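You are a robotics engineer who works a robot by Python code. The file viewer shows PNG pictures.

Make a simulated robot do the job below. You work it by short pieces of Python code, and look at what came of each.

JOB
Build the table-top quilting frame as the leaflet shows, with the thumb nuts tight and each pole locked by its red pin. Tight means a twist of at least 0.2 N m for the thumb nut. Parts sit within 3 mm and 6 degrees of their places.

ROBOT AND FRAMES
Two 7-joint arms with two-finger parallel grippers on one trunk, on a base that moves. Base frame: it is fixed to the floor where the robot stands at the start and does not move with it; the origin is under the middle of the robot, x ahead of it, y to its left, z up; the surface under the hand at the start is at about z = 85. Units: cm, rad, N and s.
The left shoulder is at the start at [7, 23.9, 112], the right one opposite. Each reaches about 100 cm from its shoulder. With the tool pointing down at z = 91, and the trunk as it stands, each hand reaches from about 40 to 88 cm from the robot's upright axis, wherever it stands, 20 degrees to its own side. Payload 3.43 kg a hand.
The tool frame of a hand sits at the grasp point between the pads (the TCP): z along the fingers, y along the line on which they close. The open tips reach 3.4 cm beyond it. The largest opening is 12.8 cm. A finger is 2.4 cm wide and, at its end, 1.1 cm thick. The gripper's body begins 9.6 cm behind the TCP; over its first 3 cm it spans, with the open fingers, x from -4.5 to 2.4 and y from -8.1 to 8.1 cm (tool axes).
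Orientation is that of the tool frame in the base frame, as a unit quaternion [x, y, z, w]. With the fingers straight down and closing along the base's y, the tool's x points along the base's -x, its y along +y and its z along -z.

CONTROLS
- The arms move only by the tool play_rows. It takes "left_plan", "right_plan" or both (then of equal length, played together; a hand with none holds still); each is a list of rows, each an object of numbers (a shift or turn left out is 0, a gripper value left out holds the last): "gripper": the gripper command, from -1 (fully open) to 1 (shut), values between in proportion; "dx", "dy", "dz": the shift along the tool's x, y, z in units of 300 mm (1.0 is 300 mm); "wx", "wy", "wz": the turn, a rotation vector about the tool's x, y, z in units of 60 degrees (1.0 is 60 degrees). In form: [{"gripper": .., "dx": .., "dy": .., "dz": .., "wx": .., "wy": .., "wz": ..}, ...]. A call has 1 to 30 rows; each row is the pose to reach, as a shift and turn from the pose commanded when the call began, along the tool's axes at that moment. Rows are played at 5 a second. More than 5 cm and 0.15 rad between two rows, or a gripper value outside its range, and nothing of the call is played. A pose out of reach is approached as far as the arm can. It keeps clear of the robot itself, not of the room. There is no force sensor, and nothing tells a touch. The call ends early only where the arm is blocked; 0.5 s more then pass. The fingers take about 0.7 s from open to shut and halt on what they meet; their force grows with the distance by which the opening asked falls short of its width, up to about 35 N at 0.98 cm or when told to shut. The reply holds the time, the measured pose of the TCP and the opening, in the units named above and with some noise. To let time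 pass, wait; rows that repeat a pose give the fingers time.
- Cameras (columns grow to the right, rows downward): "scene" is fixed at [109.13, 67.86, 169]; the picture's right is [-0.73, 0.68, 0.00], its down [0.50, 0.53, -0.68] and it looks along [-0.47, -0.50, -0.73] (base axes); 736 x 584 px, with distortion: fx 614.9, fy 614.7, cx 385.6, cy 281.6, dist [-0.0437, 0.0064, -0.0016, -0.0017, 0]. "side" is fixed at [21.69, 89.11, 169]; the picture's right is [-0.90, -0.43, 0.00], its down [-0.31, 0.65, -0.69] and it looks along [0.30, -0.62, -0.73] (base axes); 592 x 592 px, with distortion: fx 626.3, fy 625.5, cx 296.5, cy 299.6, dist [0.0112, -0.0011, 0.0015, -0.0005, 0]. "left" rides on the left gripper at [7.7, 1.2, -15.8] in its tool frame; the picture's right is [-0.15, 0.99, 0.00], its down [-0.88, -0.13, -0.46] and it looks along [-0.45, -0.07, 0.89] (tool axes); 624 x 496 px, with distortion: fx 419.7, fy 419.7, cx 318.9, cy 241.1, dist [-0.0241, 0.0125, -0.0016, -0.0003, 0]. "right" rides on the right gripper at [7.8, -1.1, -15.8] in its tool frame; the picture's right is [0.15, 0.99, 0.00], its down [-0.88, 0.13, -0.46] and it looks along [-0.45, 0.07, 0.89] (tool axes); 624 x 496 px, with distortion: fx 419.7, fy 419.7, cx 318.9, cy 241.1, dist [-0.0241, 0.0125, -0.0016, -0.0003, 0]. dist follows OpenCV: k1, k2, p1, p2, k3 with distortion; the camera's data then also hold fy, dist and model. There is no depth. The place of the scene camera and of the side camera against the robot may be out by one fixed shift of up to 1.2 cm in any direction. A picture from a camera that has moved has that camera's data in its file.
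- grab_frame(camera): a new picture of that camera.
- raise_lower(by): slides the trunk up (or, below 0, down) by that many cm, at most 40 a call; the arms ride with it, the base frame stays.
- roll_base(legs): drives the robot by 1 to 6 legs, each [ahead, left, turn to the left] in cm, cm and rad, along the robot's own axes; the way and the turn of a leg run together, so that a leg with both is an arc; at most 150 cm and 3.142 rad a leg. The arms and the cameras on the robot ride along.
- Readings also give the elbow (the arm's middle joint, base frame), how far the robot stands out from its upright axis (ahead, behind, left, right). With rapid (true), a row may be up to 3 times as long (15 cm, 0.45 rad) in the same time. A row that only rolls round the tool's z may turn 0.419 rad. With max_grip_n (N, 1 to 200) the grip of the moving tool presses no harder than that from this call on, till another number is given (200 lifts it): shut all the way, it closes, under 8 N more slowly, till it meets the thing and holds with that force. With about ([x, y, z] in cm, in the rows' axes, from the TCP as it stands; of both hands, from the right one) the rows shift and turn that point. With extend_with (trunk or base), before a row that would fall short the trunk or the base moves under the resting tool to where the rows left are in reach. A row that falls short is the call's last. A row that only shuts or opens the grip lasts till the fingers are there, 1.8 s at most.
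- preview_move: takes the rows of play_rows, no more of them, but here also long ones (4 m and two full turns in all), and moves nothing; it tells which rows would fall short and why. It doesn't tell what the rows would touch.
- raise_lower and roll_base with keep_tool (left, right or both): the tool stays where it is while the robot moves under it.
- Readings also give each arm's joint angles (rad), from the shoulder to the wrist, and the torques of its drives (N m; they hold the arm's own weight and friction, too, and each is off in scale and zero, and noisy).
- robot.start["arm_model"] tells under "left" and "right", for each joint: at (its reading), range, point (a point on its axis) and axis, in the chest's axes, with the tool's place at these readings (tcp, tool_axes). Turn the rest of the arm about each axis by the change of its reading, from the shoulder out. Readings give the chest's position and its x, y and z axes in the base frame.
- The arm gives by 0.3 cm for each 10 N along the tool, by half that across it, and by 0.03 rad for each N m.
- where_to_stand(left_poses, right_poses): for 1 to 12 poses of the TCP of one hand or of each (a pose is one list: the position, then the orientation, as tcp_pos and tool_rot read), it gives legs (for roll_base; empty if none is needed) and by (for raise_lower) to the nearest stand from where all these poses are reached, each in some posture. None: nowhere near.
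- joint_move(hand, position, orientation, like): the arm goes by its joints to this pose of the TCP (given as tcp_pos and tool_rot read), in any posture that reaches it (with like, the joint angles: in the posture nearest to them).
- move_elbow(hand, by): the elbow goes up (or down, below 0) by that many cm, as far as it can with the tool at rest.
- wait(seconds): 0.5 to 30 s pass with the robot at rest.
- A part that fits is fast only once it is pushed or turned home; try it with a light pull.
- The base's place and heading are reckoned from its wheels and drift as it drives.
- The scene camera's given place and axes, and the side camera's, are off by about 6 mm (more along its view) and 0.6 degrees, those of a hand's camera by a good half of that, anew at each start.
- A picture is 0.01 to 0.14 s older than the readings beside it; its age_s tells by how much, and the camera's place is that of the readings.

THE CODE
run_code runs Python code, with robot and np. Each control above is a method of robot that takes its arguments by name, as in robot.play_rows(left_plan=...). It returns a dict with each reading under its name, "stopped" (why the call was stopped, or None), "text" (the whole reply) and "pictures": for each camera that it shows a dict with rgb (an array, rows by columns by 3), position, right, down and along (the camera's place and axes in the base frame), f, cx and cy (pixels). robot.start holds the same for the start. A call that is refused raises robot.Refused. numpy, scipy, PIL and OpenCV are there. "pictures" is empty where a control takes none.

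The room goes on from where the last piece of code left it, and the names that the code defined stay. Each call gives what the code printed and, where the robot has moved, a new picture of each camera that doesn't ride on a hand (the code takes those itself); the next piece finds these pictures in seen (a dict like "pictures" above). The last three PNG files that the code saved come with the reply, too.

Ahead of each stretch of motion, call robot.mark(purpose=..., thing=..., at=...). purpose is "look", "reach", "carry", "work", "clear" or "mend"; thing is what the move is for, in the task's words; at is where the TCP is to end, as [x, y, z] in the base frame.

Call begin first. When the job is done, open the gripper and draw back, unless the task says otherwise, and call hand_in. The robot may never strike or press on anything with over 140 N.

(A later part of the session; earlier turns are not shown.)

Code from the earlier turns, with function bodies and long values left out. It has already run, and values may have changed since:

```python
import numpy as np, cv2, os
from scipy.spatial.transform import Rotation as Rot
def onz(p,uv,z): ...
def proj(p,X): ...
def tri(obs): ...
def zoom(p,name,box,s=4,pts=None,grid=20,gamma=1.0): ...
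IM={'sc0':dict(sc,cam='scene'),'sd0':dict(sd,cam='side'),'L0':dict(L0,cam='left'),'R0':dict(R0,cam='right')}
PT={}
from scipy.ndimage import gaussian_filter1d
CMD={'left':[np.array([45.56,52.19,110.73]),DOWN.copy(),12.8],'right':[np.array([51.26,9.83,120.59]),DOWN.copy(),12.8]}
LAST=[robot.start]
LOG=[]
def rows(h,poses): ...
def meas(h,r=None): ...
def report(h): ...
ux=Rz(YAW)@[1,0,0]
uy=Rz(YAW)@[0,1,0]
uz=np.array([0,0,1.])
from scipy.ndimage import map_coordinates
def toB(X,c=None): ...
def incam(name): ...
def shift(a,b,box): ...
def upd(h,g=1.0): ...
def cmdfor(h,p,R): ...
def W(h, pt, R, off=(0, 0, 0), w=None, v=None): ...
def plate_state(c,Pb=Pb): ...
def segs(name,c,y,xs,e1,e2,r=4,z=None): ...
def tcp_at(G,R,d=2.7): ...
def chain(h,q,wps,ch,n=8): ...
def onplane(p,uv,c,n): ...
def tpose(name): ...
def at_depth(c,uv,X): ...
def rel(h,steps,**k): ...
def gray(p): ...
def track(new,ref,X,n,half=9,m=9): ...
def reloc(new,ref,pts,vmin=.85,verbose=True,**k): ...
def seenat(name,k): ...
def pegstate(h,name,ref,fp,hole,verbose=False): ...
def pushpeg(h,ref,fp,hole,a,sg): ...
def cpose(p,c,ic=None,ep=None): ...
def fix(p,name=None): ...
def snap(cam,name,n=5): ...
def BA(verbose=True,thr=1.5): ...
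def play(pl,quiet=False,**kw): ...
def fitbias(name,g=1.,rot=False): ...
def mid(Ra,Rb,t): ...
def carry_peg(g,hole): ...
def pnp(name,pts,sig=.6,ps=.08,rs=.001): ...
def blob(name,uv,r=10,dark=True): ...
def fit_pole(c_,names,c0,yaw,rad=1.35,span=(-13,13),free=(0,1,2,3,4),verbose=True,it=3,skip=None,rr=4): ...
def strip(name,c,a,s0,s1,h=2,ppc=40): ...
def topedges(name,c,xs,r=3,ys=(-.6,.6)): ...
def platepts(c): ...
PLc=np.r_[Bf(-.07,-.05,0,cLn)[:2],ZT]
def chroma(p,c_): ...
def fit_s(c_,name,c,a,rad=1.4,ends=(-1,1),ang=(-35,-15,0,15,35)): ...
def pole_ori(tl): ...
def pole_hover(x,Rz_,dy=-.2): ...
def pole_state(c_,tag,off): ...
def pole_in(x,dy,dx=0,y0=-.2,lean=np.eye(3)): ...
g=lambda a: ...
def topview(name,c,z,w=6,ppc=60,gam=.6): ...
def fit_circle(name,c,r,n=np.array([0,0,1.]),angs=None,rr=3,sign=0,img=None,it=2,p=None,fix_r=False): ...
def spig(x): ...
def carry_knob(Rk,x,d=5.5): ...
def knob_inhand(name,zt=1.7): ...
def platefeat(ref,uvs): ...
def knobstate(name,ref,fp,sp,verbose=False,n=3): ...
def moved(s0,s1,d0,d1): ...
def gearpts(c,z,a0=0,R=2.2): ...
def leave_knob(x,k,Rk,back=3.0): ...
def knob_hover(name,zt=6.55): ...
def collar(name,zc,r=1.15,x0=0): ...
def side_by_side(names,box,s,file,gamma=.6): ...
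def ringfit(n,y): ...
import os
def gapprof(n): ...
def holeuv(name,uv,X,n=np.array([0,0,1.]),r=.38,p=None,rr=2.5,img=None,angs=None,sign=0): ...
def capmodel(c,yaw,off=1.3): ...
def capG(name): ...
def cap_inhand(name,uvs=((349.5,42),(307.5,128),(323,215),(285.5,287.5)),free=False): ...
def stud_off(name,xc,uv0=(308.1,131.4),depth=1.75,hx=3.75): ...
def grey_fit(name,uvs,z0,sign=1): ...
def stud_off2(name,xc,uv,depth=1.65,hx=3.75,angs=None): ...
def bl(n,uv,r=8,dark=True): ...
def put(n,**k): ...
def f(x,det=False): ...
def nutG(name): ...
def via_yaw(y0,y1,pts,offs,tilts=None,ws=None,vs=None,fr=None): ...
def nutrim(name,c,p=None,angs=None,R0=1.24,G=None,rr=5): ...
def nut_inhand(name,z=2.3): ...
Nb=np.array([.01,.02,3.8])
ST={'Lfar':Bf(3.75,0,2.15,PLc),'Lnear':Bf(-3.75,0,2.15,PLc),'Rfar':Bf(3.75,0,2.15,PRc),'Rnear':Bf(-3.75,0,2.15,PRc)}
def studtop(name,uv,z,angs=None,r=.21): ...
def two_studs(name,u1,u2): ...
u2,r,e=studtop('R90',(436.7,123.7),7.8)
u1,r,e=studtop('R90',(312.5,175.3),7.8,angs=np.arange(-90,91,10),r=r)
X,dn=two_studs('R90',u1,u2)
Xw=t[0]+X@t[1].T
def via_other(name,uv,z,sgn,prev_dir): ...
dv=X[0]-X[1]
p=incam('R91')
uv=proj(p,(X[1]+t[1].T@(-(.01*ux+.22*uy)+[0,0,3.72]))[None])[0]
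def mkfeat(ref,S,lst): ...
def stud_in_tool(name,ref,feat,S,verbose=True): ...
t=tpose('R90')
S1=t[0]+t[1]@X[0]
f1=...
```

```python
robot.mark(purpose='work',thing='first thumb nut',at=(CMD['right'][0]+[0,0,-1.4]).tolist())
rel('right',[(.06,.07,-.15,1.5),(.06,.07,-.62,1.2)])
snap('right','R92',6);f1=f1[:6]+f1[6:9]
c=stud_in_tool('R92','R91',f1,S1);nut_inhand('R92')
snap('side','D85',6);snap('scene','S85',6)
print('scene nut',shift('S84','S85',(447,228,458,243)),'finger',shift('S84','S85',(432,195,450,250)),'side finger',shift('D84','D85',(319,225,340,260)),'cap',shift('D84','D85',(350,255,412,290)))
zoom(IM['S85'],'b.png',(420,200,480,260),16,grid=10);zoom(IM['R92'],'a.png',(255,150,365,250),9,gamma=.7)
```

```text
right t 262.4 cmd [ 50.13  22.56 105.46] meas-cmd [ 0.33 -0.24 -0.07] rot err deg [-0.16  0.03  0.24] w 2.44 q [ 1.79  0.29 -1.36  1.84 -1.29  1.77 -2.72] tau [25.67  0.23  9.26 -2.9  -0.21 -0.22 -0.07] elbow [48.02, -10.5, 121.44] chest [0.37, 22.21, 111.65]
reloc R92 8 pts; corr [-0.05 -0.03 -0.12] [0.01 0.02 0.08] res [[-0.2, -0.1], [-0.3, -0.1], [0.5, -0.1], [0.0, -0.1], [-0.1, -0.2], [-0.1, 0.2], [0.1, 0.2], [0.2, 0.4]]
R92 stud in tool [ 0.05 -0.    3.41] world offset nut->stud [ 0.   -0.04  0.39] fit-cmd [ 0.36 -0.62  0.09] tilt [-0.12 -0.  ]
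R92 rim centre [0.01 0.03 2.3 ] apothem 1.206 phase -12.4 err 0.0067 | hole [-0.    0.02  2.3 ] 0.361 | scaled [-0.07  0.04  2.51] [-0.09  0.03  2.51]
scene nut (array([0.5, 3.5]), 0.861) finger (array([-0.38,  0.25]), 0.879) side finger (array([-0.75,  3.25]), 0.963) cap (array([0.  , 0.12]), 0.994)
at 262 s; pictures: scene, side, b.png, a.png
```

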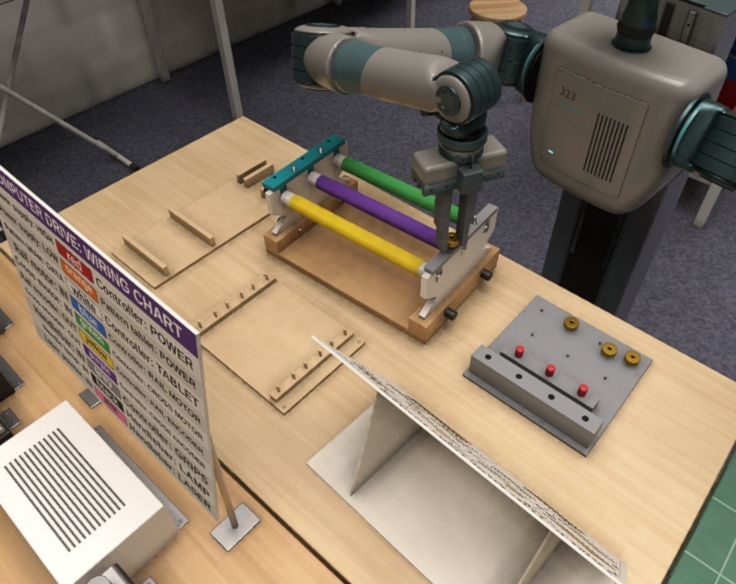

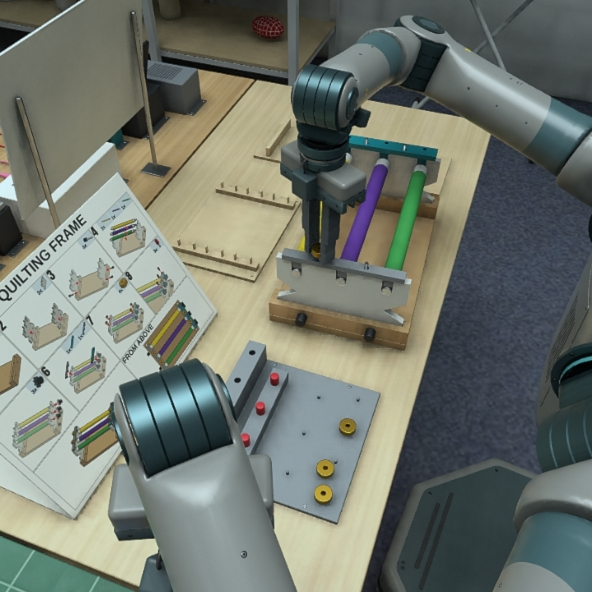

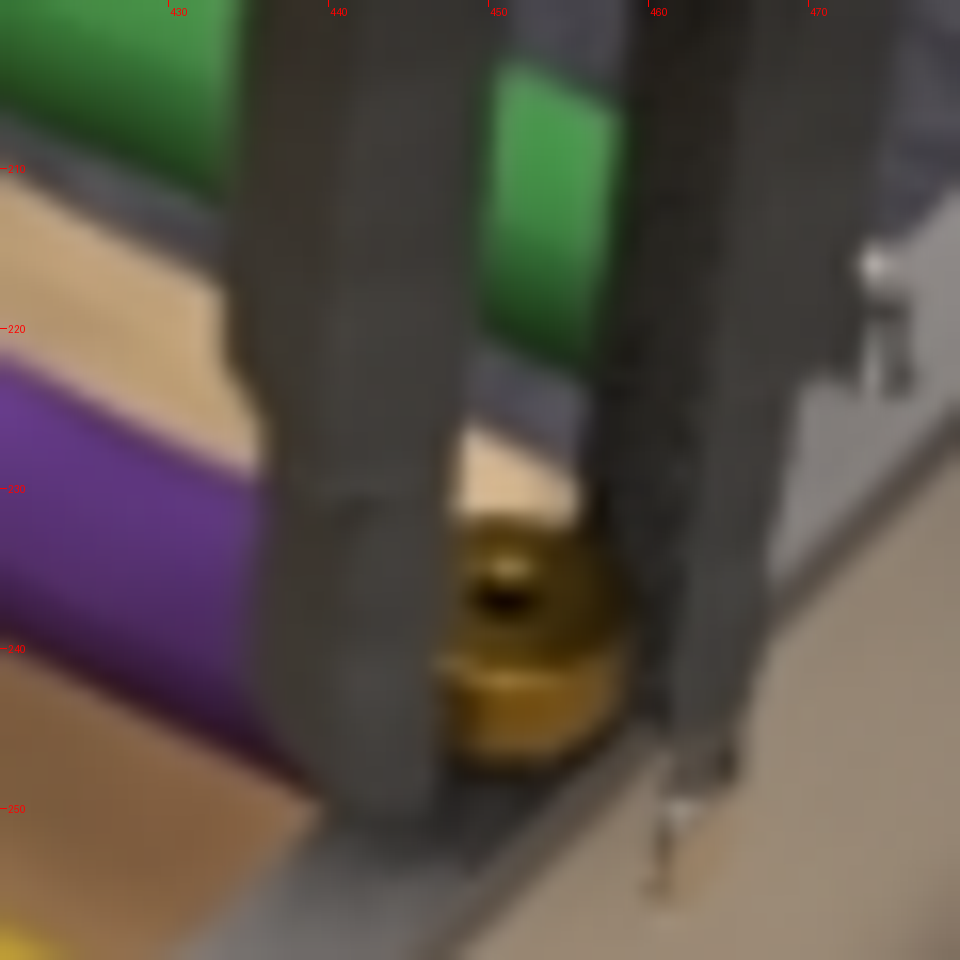

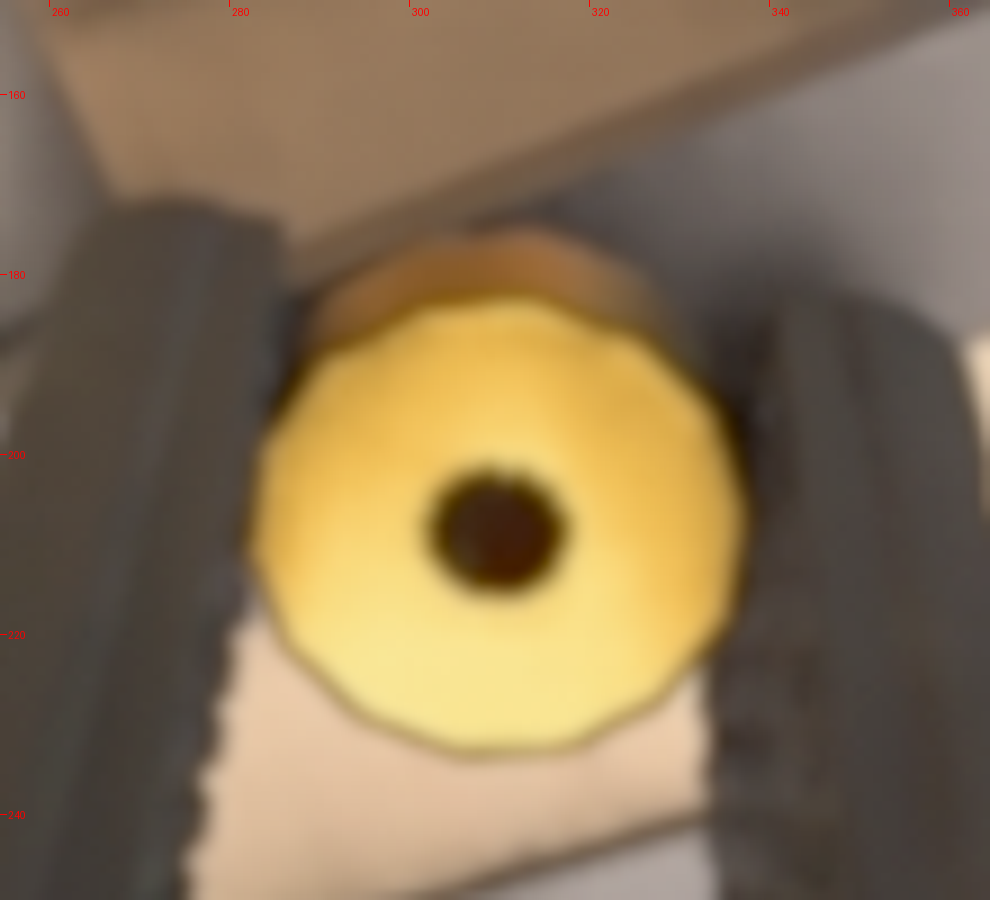

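```python
rel('right',[(0,-.02,-.32,1.2)])
snap('right','R93',6)
c=stud_in_tool('R93','R92',f1,S1);print('nut in hand',shift('R92','R93',(290,190,330,225)))
snap('side','D86',6);snap('scene','S86',6)
print('scene nut',shift('S85','S86',(447,232,458,247)),'side finger',shift('D85','D86',(319,228,340,263)),'cap',shift('D84','D86',(350,255,412,290)))
zoom(IM['S86'],'b.png',(420,200,480,260),16,grid=10);zoom(IM['R93'],'a.png',(255,150,365,250),9,gamma=.7)
```

```text
right t 263.1 cmd [ 50.14  22.54 105.14] meas-cmd [ 0.17 -0.29 -0.08] rot err deg [-0.06  0.09  0.24] w 2.44 q [ 1.78  0.29 -1.36  1.84 -1.3   1.77 -2.72] tau [25.29  0.26  9.15 -3.17 -0.01 -0.2  -0.08] elbow [48.22, -10.65, 121.14] chest [0.38, 22.23, 111.65]
reloc R93 9 pts; corr [-0.01 -0.1  -0.19] [0.02 0.01 0.  ] res [[0.1, -0.0], [0.1, -0.1], [-0.1, 0.0], [0.3, 0.3], [0.0, -0.0], [0.1, -0.1], [-0.2, 0.2], [0.0, -0.2], [-0.5, -0.1]]
R93 stud in tool [ 0.01 -0.03  3.11] world offset nut->stud [ 0.05 -0.03  0.69] fit-cmd [ 0.32 -0.62  0.11] tilt [-0.19  0.01]
nut in hand (array([0.  , 0.12]), 0.981)
scene nut (array([-0.12,  1.25]), 0.932) side finger (array([0.12, 1.25]), 0.976) cap (array([0.  , 0.12]), 0.994)
at 263 s; pictures: scene, side, b.png, a.png
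```

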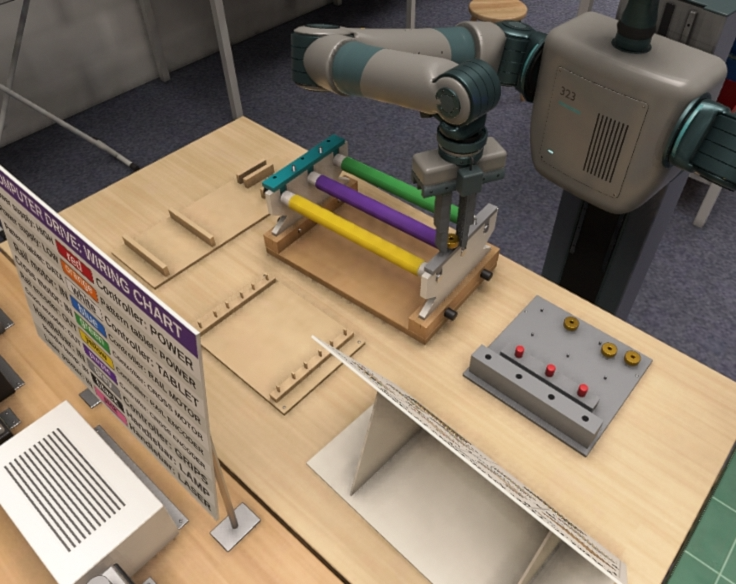

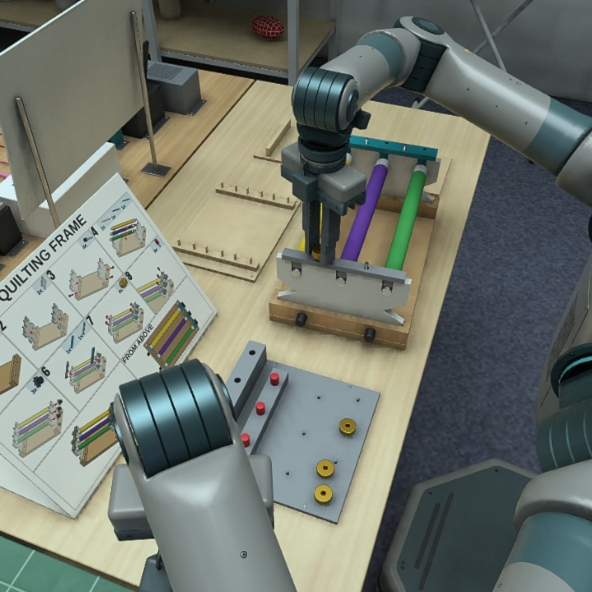

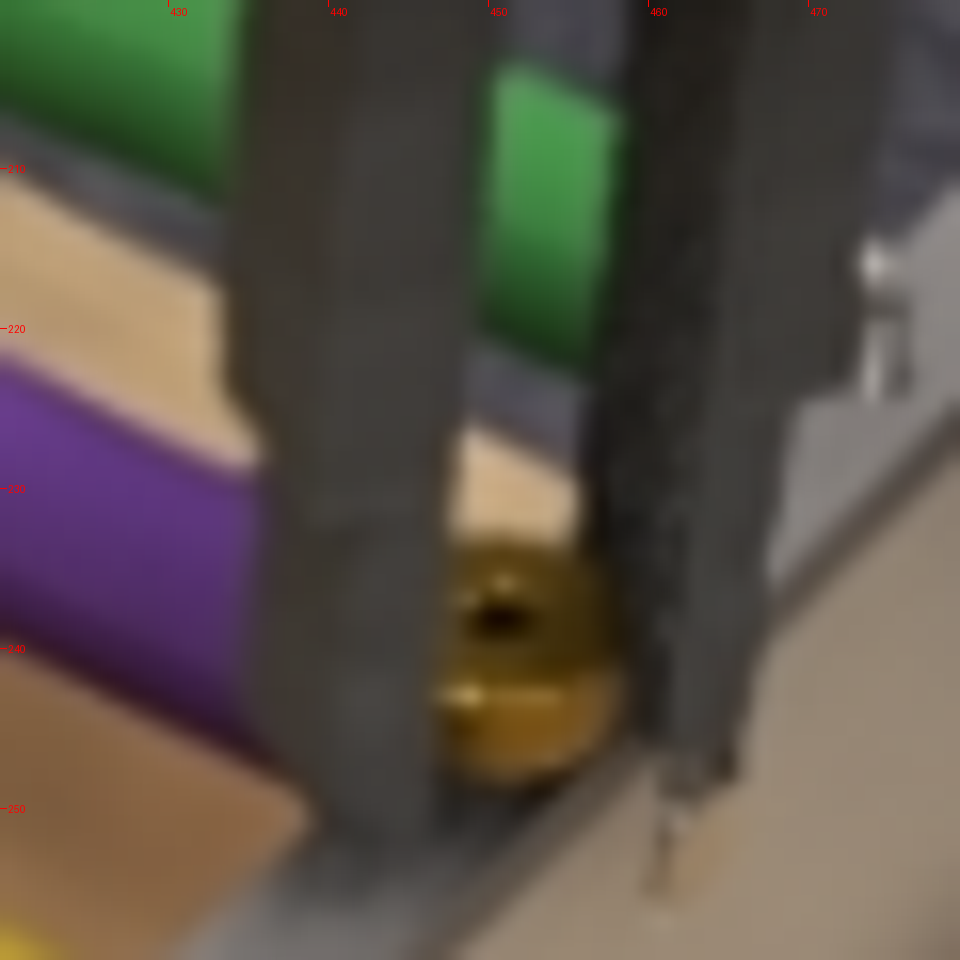

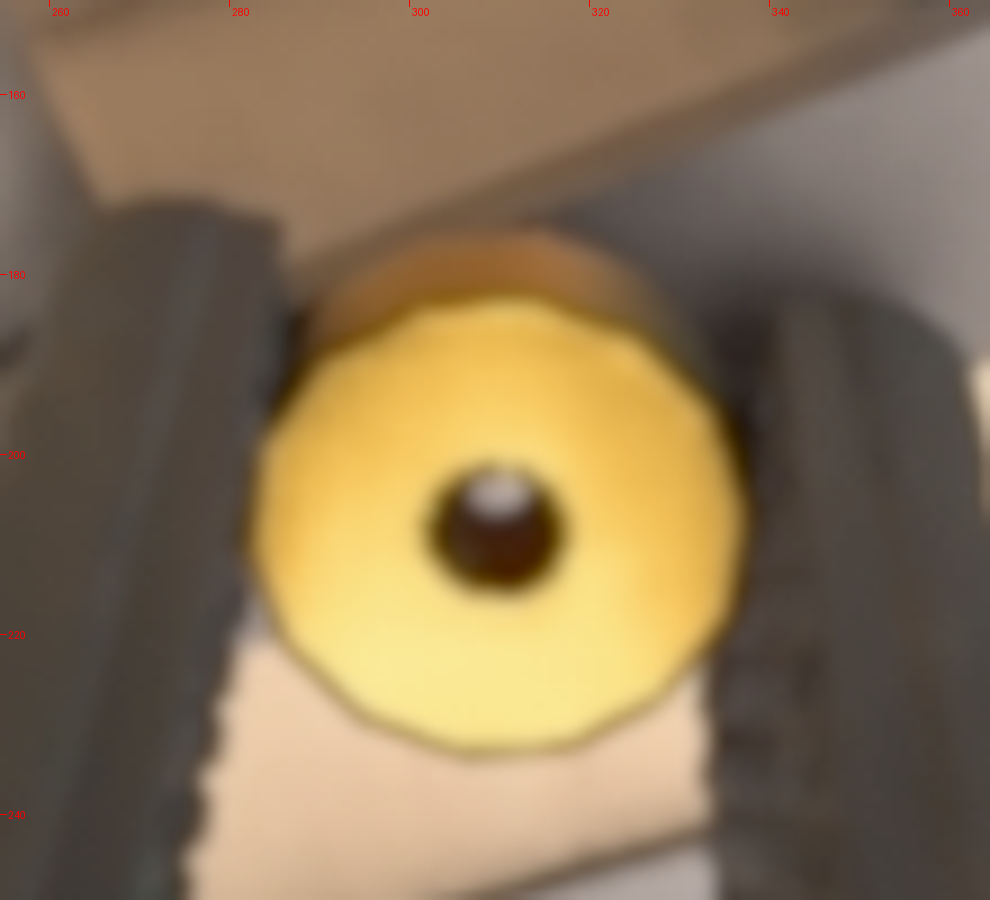

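```python
def bore(name,xy=(0.0,0.02),v0=200,v1=217):
    """depth of the stud top (tool z) from its near edge seen in the nut's bore"""
    I=IM[name]['rgb'].astype(float)[...,2];s=np.arange(v0,v1,.1)
    g=np.mean([map_coordinates(I,[s,np.full_like(s,u)-(s-208)*.1],order=3) for u in (308.8,309.6,310.4)],0);d=gaussian_filter1d(g,3,order=1)
    i=20+np.argmin(d[20:-15]);v=s[i];p=incam(name)
    zs=np.arange(1.5,4,.01);vv=proj(p,np.c_[np.full(len(zs),xy[0]-.205),np.full(len(zs),xy[1]),zs])[:,1]
    return round(v,2),round(float(zs[np.argmin(np.abs(vv-v))]),2),round(float(d[i]*10),1)
print(bore('R93'))
rel('right',[(0.02,-.02,-.3,1.2)])
snap('right','R94',6)
c=stud_in_tool('R94','R93',f1,S1,False);print('nut in hand',shift('R92','R94',(282,215,338,240)),bore('R94'))
snap('side','D87',6);snap('scene','S87',6)
print('scene nut',shift('S86','S87',(447,233,458,248)),'side finger',shift('D86','D87',(319,229,340,264)),'cap',shift('D84','D87',(350,255,412,290)))
zoom(IM['S87'],'b.png',(420,200,480,260),16,grid=10);zoom(IM['R94'],'a.png',(255,150,365,250),9,gamma=.7)
```

```text
(np.float64(206.5), 3.06, -39.2)
right t 263.7 cmd [ 50.16  22.53 104.84] meas-cmd [ 0.15 -0.22  0.16] rot err deg [-0.06  0.09  0.24] w 2.43 q [ 1.79  0.29 -1.37  1.84 -1.29  1.76 -2.72] tau [25.45  0.05  8.34 -3.26 -0.02 -0.23 -0.09] elbow [47.94, -11.14, 121.35] chest [0.36, 22.22, 111.63]
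R94 stud in tool [-0.01  0.    2.93] world offset nut->stud [0.03 0.01 0.87] fit-cmd [ 0.32 -0.64  0.23] tilt [-0.19  0.02]
nut in hand (array([ 0.12, -0.38]), 0.983) (np.float64(208.2), 2.85, -54.2)
scene nut (array([-0.25,  0.88]), 0.964) side finger (array([0.  , 0.62]), 0.989) cap (array([0., 0.]), 0.996)
at 264 s; pictures: scene, side, b.png, a.png
```

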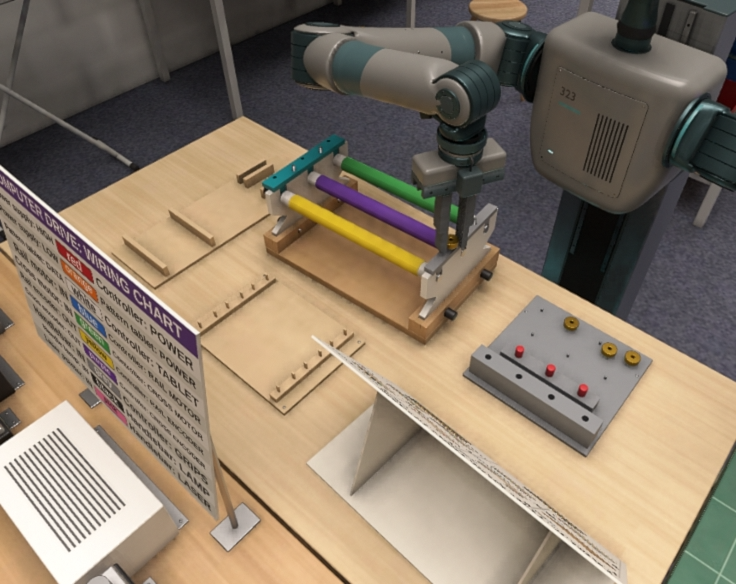

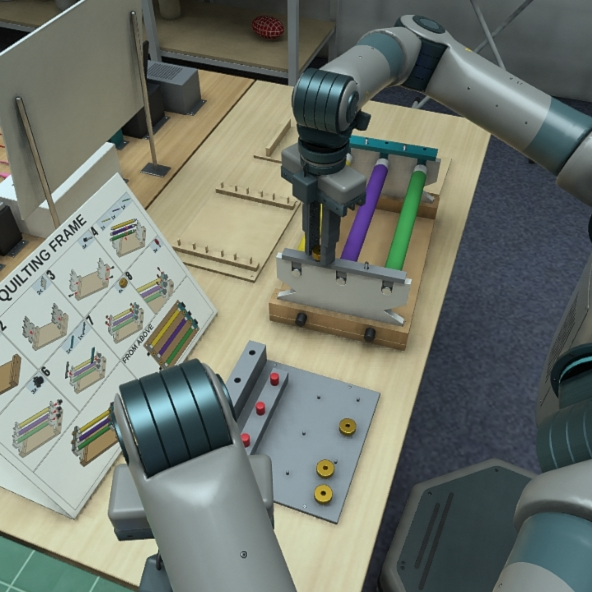

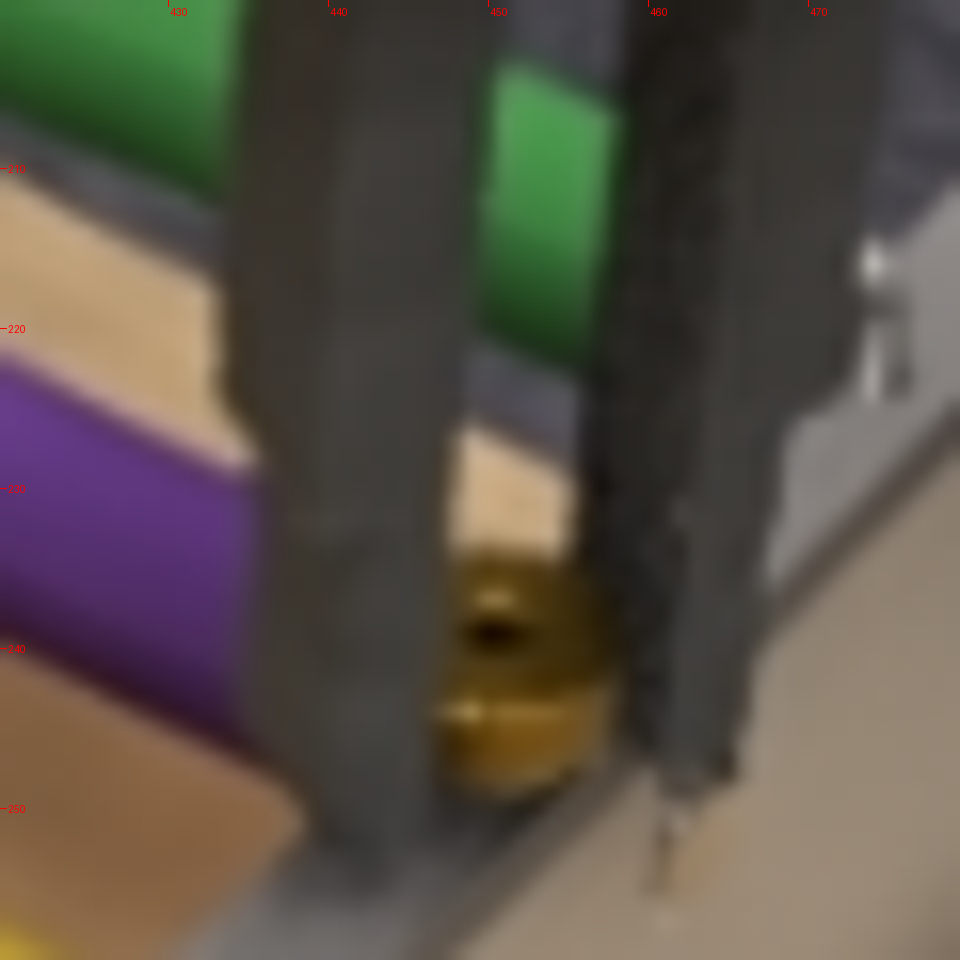

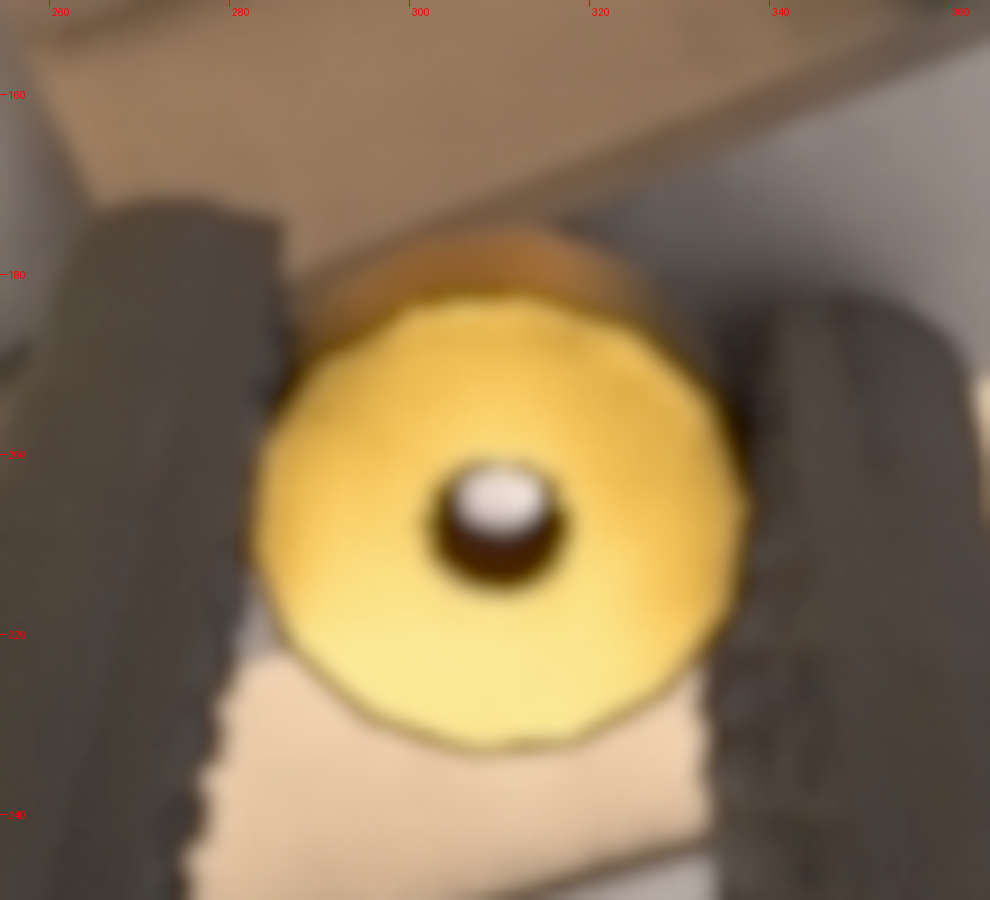

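```python
def twist(deg,feed=0.,w=None,rate=.36,h='right',ramp=True,dxy=(0,0),quiet=False):
    """roll about the tool's z (clockwise from above for deg>0), feeding along it"""
    p0,R0,w0=CMD[h];w=w0 if w is None else w;a=np.radians(abs(deg))
    n=max(1,int(np.ceil(a/rate+(1 if ramp and a>rate else 0))))
    st=np.ones(n)
    if ramp and n>2:st[0]=st[-1]=.5
    fr=np.cumsum(st)/st.sum();g=rows(h,[(p0,R0,w)])[0]['gripper'];dl=R0.T@np.array([dxy[0],dxy[1],0.])+np.array([0,0,feed])
    RW=[dict(gripper=g,dx=float(f*dl[0]/30),dy=float(f*dl[1]/30),dz=float(f*dl[2]/30),wz=float(f*deg/60)) for f in fr]
    pv=robot.preview_move(**{h+'_plan':RW})
    if 'every row is in reach' not in pv['text']:raise RuntimeError(pv['text'])
    r=robot.play_rows(**{h+'_plan':RW});LAST[0]=r
    CMD[h]=[p0+R0@dl,R0@Rot.from_rotvec([0,0,np.radians(deg)]).as_matrix(),w]
    LOG.append(({h_:list(CMD[h_]) for h_ in CMD},{k_:v_ for k_,v_ in r.items() if k_!='pictures'}))
    if r['stopped']:print('STOPPED',r['stopped']);print(r['text']);raise RuntimeError('stopped')
    if not quiet:report(h)
    return r
def tau7(n=12,h='right'):
    T=[];E=[]
    for i in range(n):
        r=robot.grab_frame(camera='side')
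        if h+'_joint torques' not in r:return None
        T.append(r[h+'_joint torques']);p,R=meas(h,r);E.append(np.r_[p-CMD[h][0],np.degrees(Rot.from_matrix(R@CMD[h][1].T).as_rotvec())])
    return np.mean(T,0),np.mean(E,0)
print(tau7())
twist(110,.03)
print(tau7())
snap('right','R95',6);print(bore('R95'));nut_inhand('R95')
zoom(IM['R95'],'a.png',(255,150,365,250),9,gamma=.7)
snap('side','D88',4);print('cap',shift('D84','D88',(350,255,412,290)))
```

```text
None
right t 265.7 cmd [ 50.16  22.53 104.81] meas-cmd [ 0.25 -0.19  0.13] rot err deg [-0.15 -0.07 -0.09] w 2.35 q [ 1.96  0.3  -1.58  1.84 -1.19  1.57 -0.87] tau [24.19  0.65  8.27 -4.33 -0.54 -0.55  0.05] elbow [46.05, -11.58, 127.55] chest [0.43, 22.11, 111.59]
None
(np.float64(207.3), 2.96, -36.4)
R95 rim centre [0.09 0.02 2.3 ] apothem 1.216 phase 2.4 err 0.0105 | hole [0.12 0.02 2.3 ] 0.374 | scaled [0.07 0.02 2.36] [0.09 0.02 2.36]
cap (array([-0.25,  0.62]), 0.986)
at 266 s; pictures: scene, side, a.png
```

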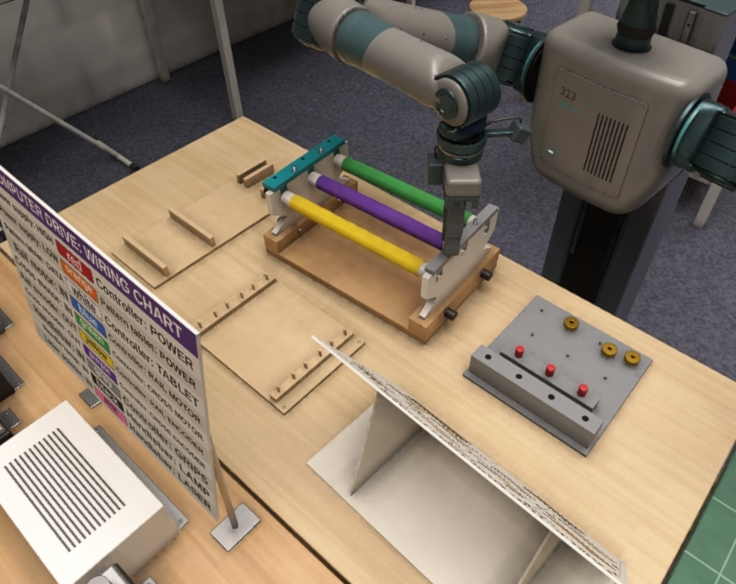

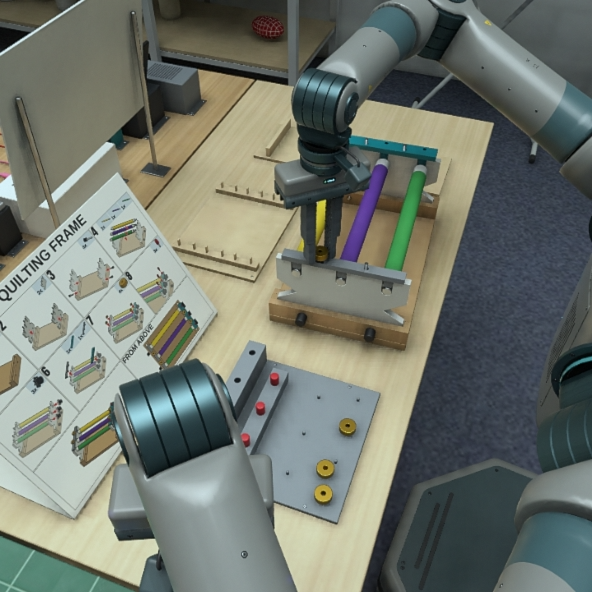

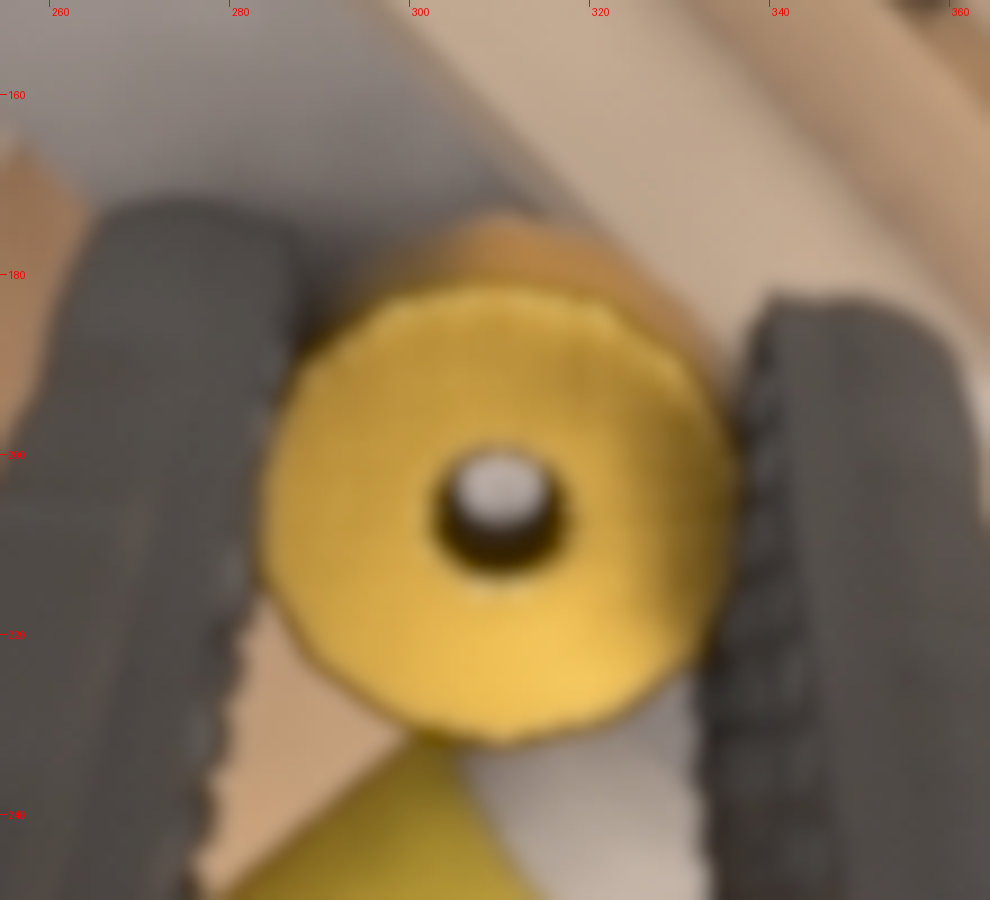

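```python
def nutstate(name,z=2.3,quiet=False):
    p=incam(name);A=np.r_[np.arange(-62,63,2.),np.arange(118,243,2.)]
    I=IM[name]['rgb'].astype(float);G=I[...,0]+I[...,1]-1.2*I[...,2]
    c,r,ph,e=nutrim(name,(0.03,0,z),p=p,angs=np.arange(112,249,1.5),G=G,rr=4)
    c2,r2,ph2,e2=nutrim(name,c,p=p,angs=A,rr=3.5)
    h,rh,eh=fit_circle(name,c2,.36,p=p,sign=1,rr=2.5,it=3,angs=np.arange(50,311,6),img=I[...,0])
    b=bore(name,xy=h[:2])
    if not quiet:print(name,'phase',ph,ph2,'apothem',r,r2,'err',e,e2,'centre',c2[:2],'hole',h[:2],rh,'stud below nut top',round(b[1]-z,2),b)
    return ph,h,b[1]-z
for n in ('R89','R92','R93','R94','R95'):nutstate(n)
side_by_side(['R93','R94','R95'],(278,170,342,240),7,'a.png',gamma=1.0);os.remove('t.png')
print(LAST[0]['text'][:1500])
```

```text
R89 phase -12.4 -12.2 apothem 1.232 1.221 err 0.0038 0.0047 centre [0.01 0.02] hole [0.01 0.03] 0.371 stud below nut top 1.32 (np.float64(202.0), 3.62, -32.5)
R92 phase -11.4 -12.2 apothem 1.207 1.206 err 0.0062 0.0069 centre [0.01 0.02] hole [0.   0.02] 0.359 stud below nut top 1.34 (np.float64(202.0), 3.64, -29.7)
R93 phase -12.5 -12.8 apothem 1.214 1.205 err 0.0064 0.0076 centre [0.02 0.02] hole [0.   0.02] 0.356 stud below nut top 0.75 (np.float64(206.5), 3.05, -39.2)
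R94 phase 12.3 11.9 apothem 1.222 1.205 err 0.0042 0.0066 centre [0.04 0.02] hole [0.03 0.02] 0.361 stud below nut top 0.48 (np.float64(208.2), 2.78, -54.2)
R95 phase 2.5 2.7 apothem 1.193 1.214 err 0.0059 0.0107 centre [0.09 0.02] hole [0.1  0.02] 0.358 stud below nut top 0.43 (np.float64(207.3), 2.73, -36.4)
time_s: 265.7
left_tcp_pos: [39.47, 72.08, 108.15]
left_tool_rot: [0.499, 0.867, -0.002, -0.002]
left_width: 4.51
left_joint angles: [2.098, 1.445, -1.536, 2.046, 1.909, -2.03, -0.368]
left_joint torques: [11.8, -10.95, 7.53, -2.54, -0.05, -0.05, 0.02]
left_elbow: [13.92, 88.36, 116.37]
right_tcp_pos: [50.41, 22.34, 104.94]
right_tool_rot: [0.359, 0.933, -0.001, 0.001]
right_width: 2.35
right_joint angles: [1.957, 0.305, -1.583, 1.841, -1.192, 1.573, -0.867]
right_joint torques: [24.19, 0.65, 8.27, -4.33, -0.54, -0.55, 0.05]
right_elbow: [46.05, -11.58, 127.55]
right joints allow a turn about the tool's z of: [4.538, -2.094]
trunk travel left (down, up): [-59.6, 34.4]
robot x, y, heading: [-0.17, 22.21, 0.009]
stands out: [56.5, 29.9, 73.5, 39.3]
chest position: [0.43, 22.11, 111.59]
chest axes: [[1.0, 0.0061, -0.0029], [-0.0062, 1.0, -0.0017], [0.0029, 0.0017, 1.0]]
at 266 s; pictures: a.png
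```

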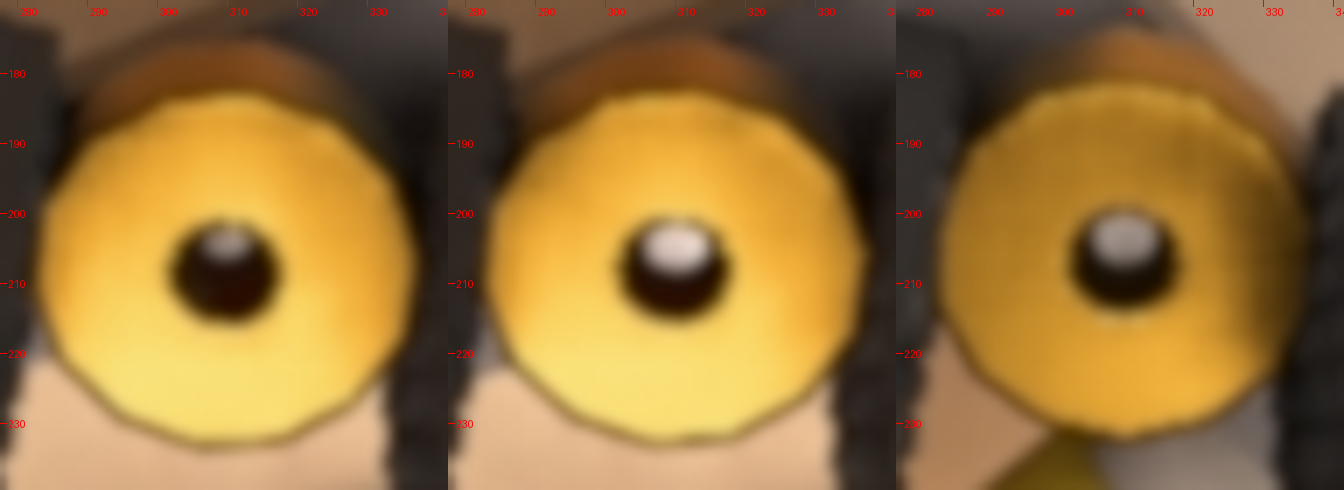

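```python
zoom(IM['R91'],'a.png',(435,118,475,158),20,gamma=.9,grid=5)
zoom(IM['R88'],'b.png',(490,110,624,200),9,gamma=.8,grid=10)
snap('side','D88',10);snap('scene','S88',10)
zoom(IM['D88'],'c.png',(295,225,355,280),17,grid=10,gamma=.7)
# tray top from its corner and peg feet seen in two pictures
print(tri([(fix('R88'),(248.5,92.7)),(fix('R87'),(155.3,274.7)),(fix('R85'),(165,266.5))]))
```

```text
(array([35.13, 31.34, 84.94]), [array([1.2, 1. ]), array([ 0.5, -0.1]), array([0.1, 0.8])])
at 266 s; pictures: a.png, b.png, c.png
```

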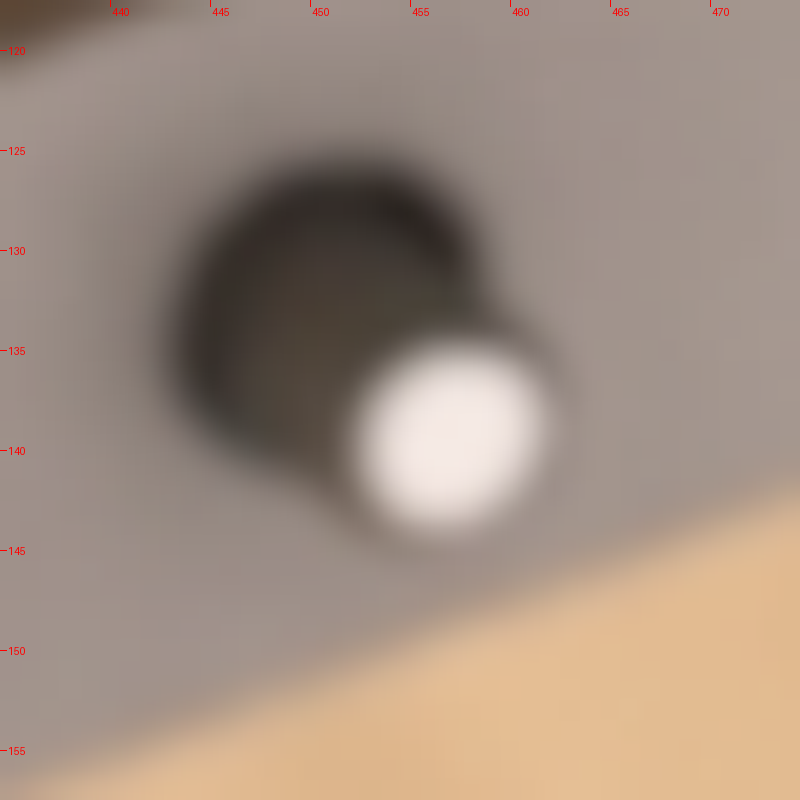

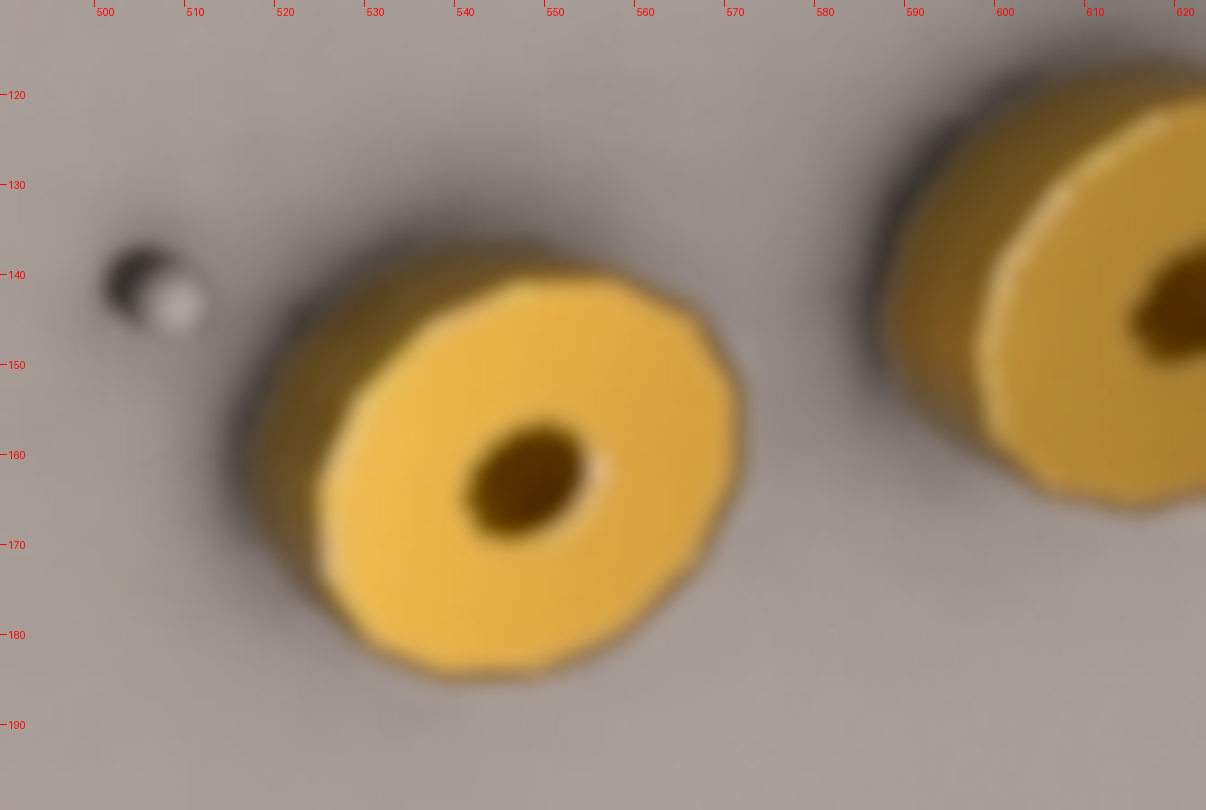

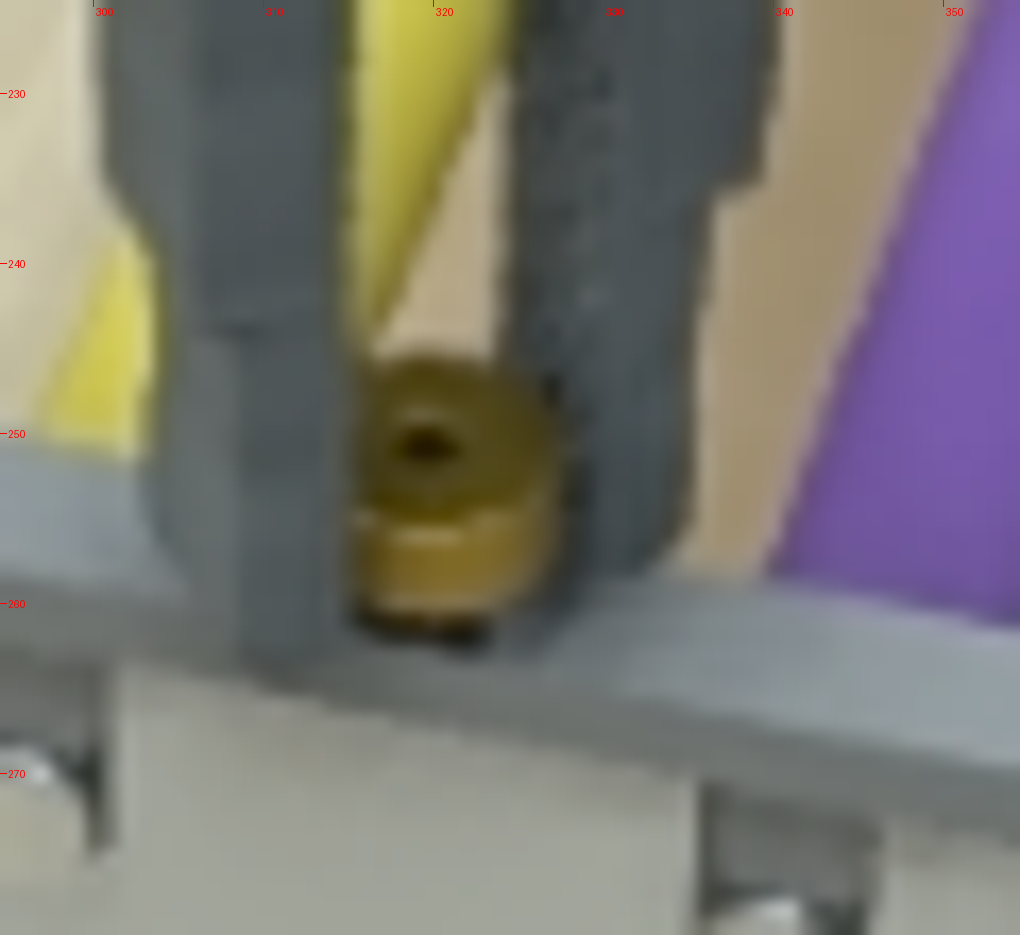

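```python
p=incam('R91');Xs=onplane(p,np.array([[456.98,139.3]]),np.array([0,0,4.05]),uz)[0]
c,r,e=fit_circle('R91',Xs+[0,0,1.15],.39,p=p,sign=1,rr=2.5,it=3,angs=np.arange(-120,61,8));uh=proj(p,c[None])[0];print('hole',uh,r,e)
for dz in (1.0,1.1,1.2,1.3):print(dz,proj(p,(Xs+[0,0,dz])[None])[0]-uh)
p=fix('R88');a=np.radians(np.arange(0,360,5));ring=lambda c,z,R=1.235:np.c_[c[0]+R*np.cos(a),c[1]+R*np.sin(a),np.full(len(a),z)]
for z in (86.85,86.05,85.85,85.65,85.35):print(z,proj(p,ring(PT['n3'],z))[:,0].min().round(1),proj(p,ring(PT['n4'],z))[:,0].min().round(1))
print('peg foot / top',[(z,onz(p,np.array([(505,141.3)]),z)[0].round(2)) for z in (85.2,85.35,85.5,85.65)],onz(p,np.array([(508.7,143)]),85.9))
p=fix('D88');cN=onz(p,np.array([(319.6,250.3)]),102.4)[0];print(cN,toB(cN,PLc))
for dz in (0,.8,1.0,1.2,1.5):print(dz,proj(p,ring(cN,102.4-dz))[:,1].max().round(1))
```

```text
hole [450.93 133.49] 0.391 0.001
1.0 [0.08 1.01]
1.1 [-0.49  0.56]
1.2 [-1.05  0.1 ]
1.3 [-1.61 -0.34]
86.85 525.3 598.6
86.05 519.1 590.2
85.85 517.6 588.1
85.65 516.2 586.1
85.35 514.0 583.2
peg foot / top [(85.2, array([36.72, 45.99, 85.2 ])), (85.35, array([36.69, 45.92, 85.35])), (85.5, array([36.66, 45.85, 85.5 ])), (85.65, array([36.63, 45.79, 85.65]))] [[36.66 45.9  85.9 ]]
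[ 50.58  21.79 102.4 ] [ 3.84 -0.04  2.6 ]
0 255.6
0.8 259.3
1.0 260.2
1.2 261.2
1.5 262.6
at 266 s; pictures: none, as the robot has not moved
```

```python
twist(90,.0,dxy=(0,-.05))
snap('right','R96',6);nutstate('R96')
zoom(IM['R96'],'a.png',(255,150,365,250),9,gamma=.8)
snap('side','D89',4);print('cap',shift('D84','D89',(350,255,412,290)),'base',shift('D84','D89',(270,305,410,350)))
```

```text
right t 267.4 cmd [ 50.16  22.48 104.81] meas-cmd [ 0.1  -0.28  0.04] rot err deg [ 0.01  0.26 -0.2 ] w 2.35 q [ 2.12  0.29 -1.8   1.84 -1.06  1.39  0.61] tau [23.53  1.69  7.28 -7.62 -1.35 -0.58  0.03] elbow [43.25, -10.53, 133.17] chest [0.31, 22.2, 111.56]
R96 phase 6.1 4.3 apothem 1.228 1.214 err 0.0085 0.0082 centre [0.09 0.02] hole [0.09 0.01] 0.359 stud below nut top 0.39 (np.float64(207.6), 2.69, -30.8)
cap (array([-0.62,  0.38]), 0.98) base (array([-0.12,  0.  ]), 0.997)
at 267 s; pictures: scene, side, a.png
```

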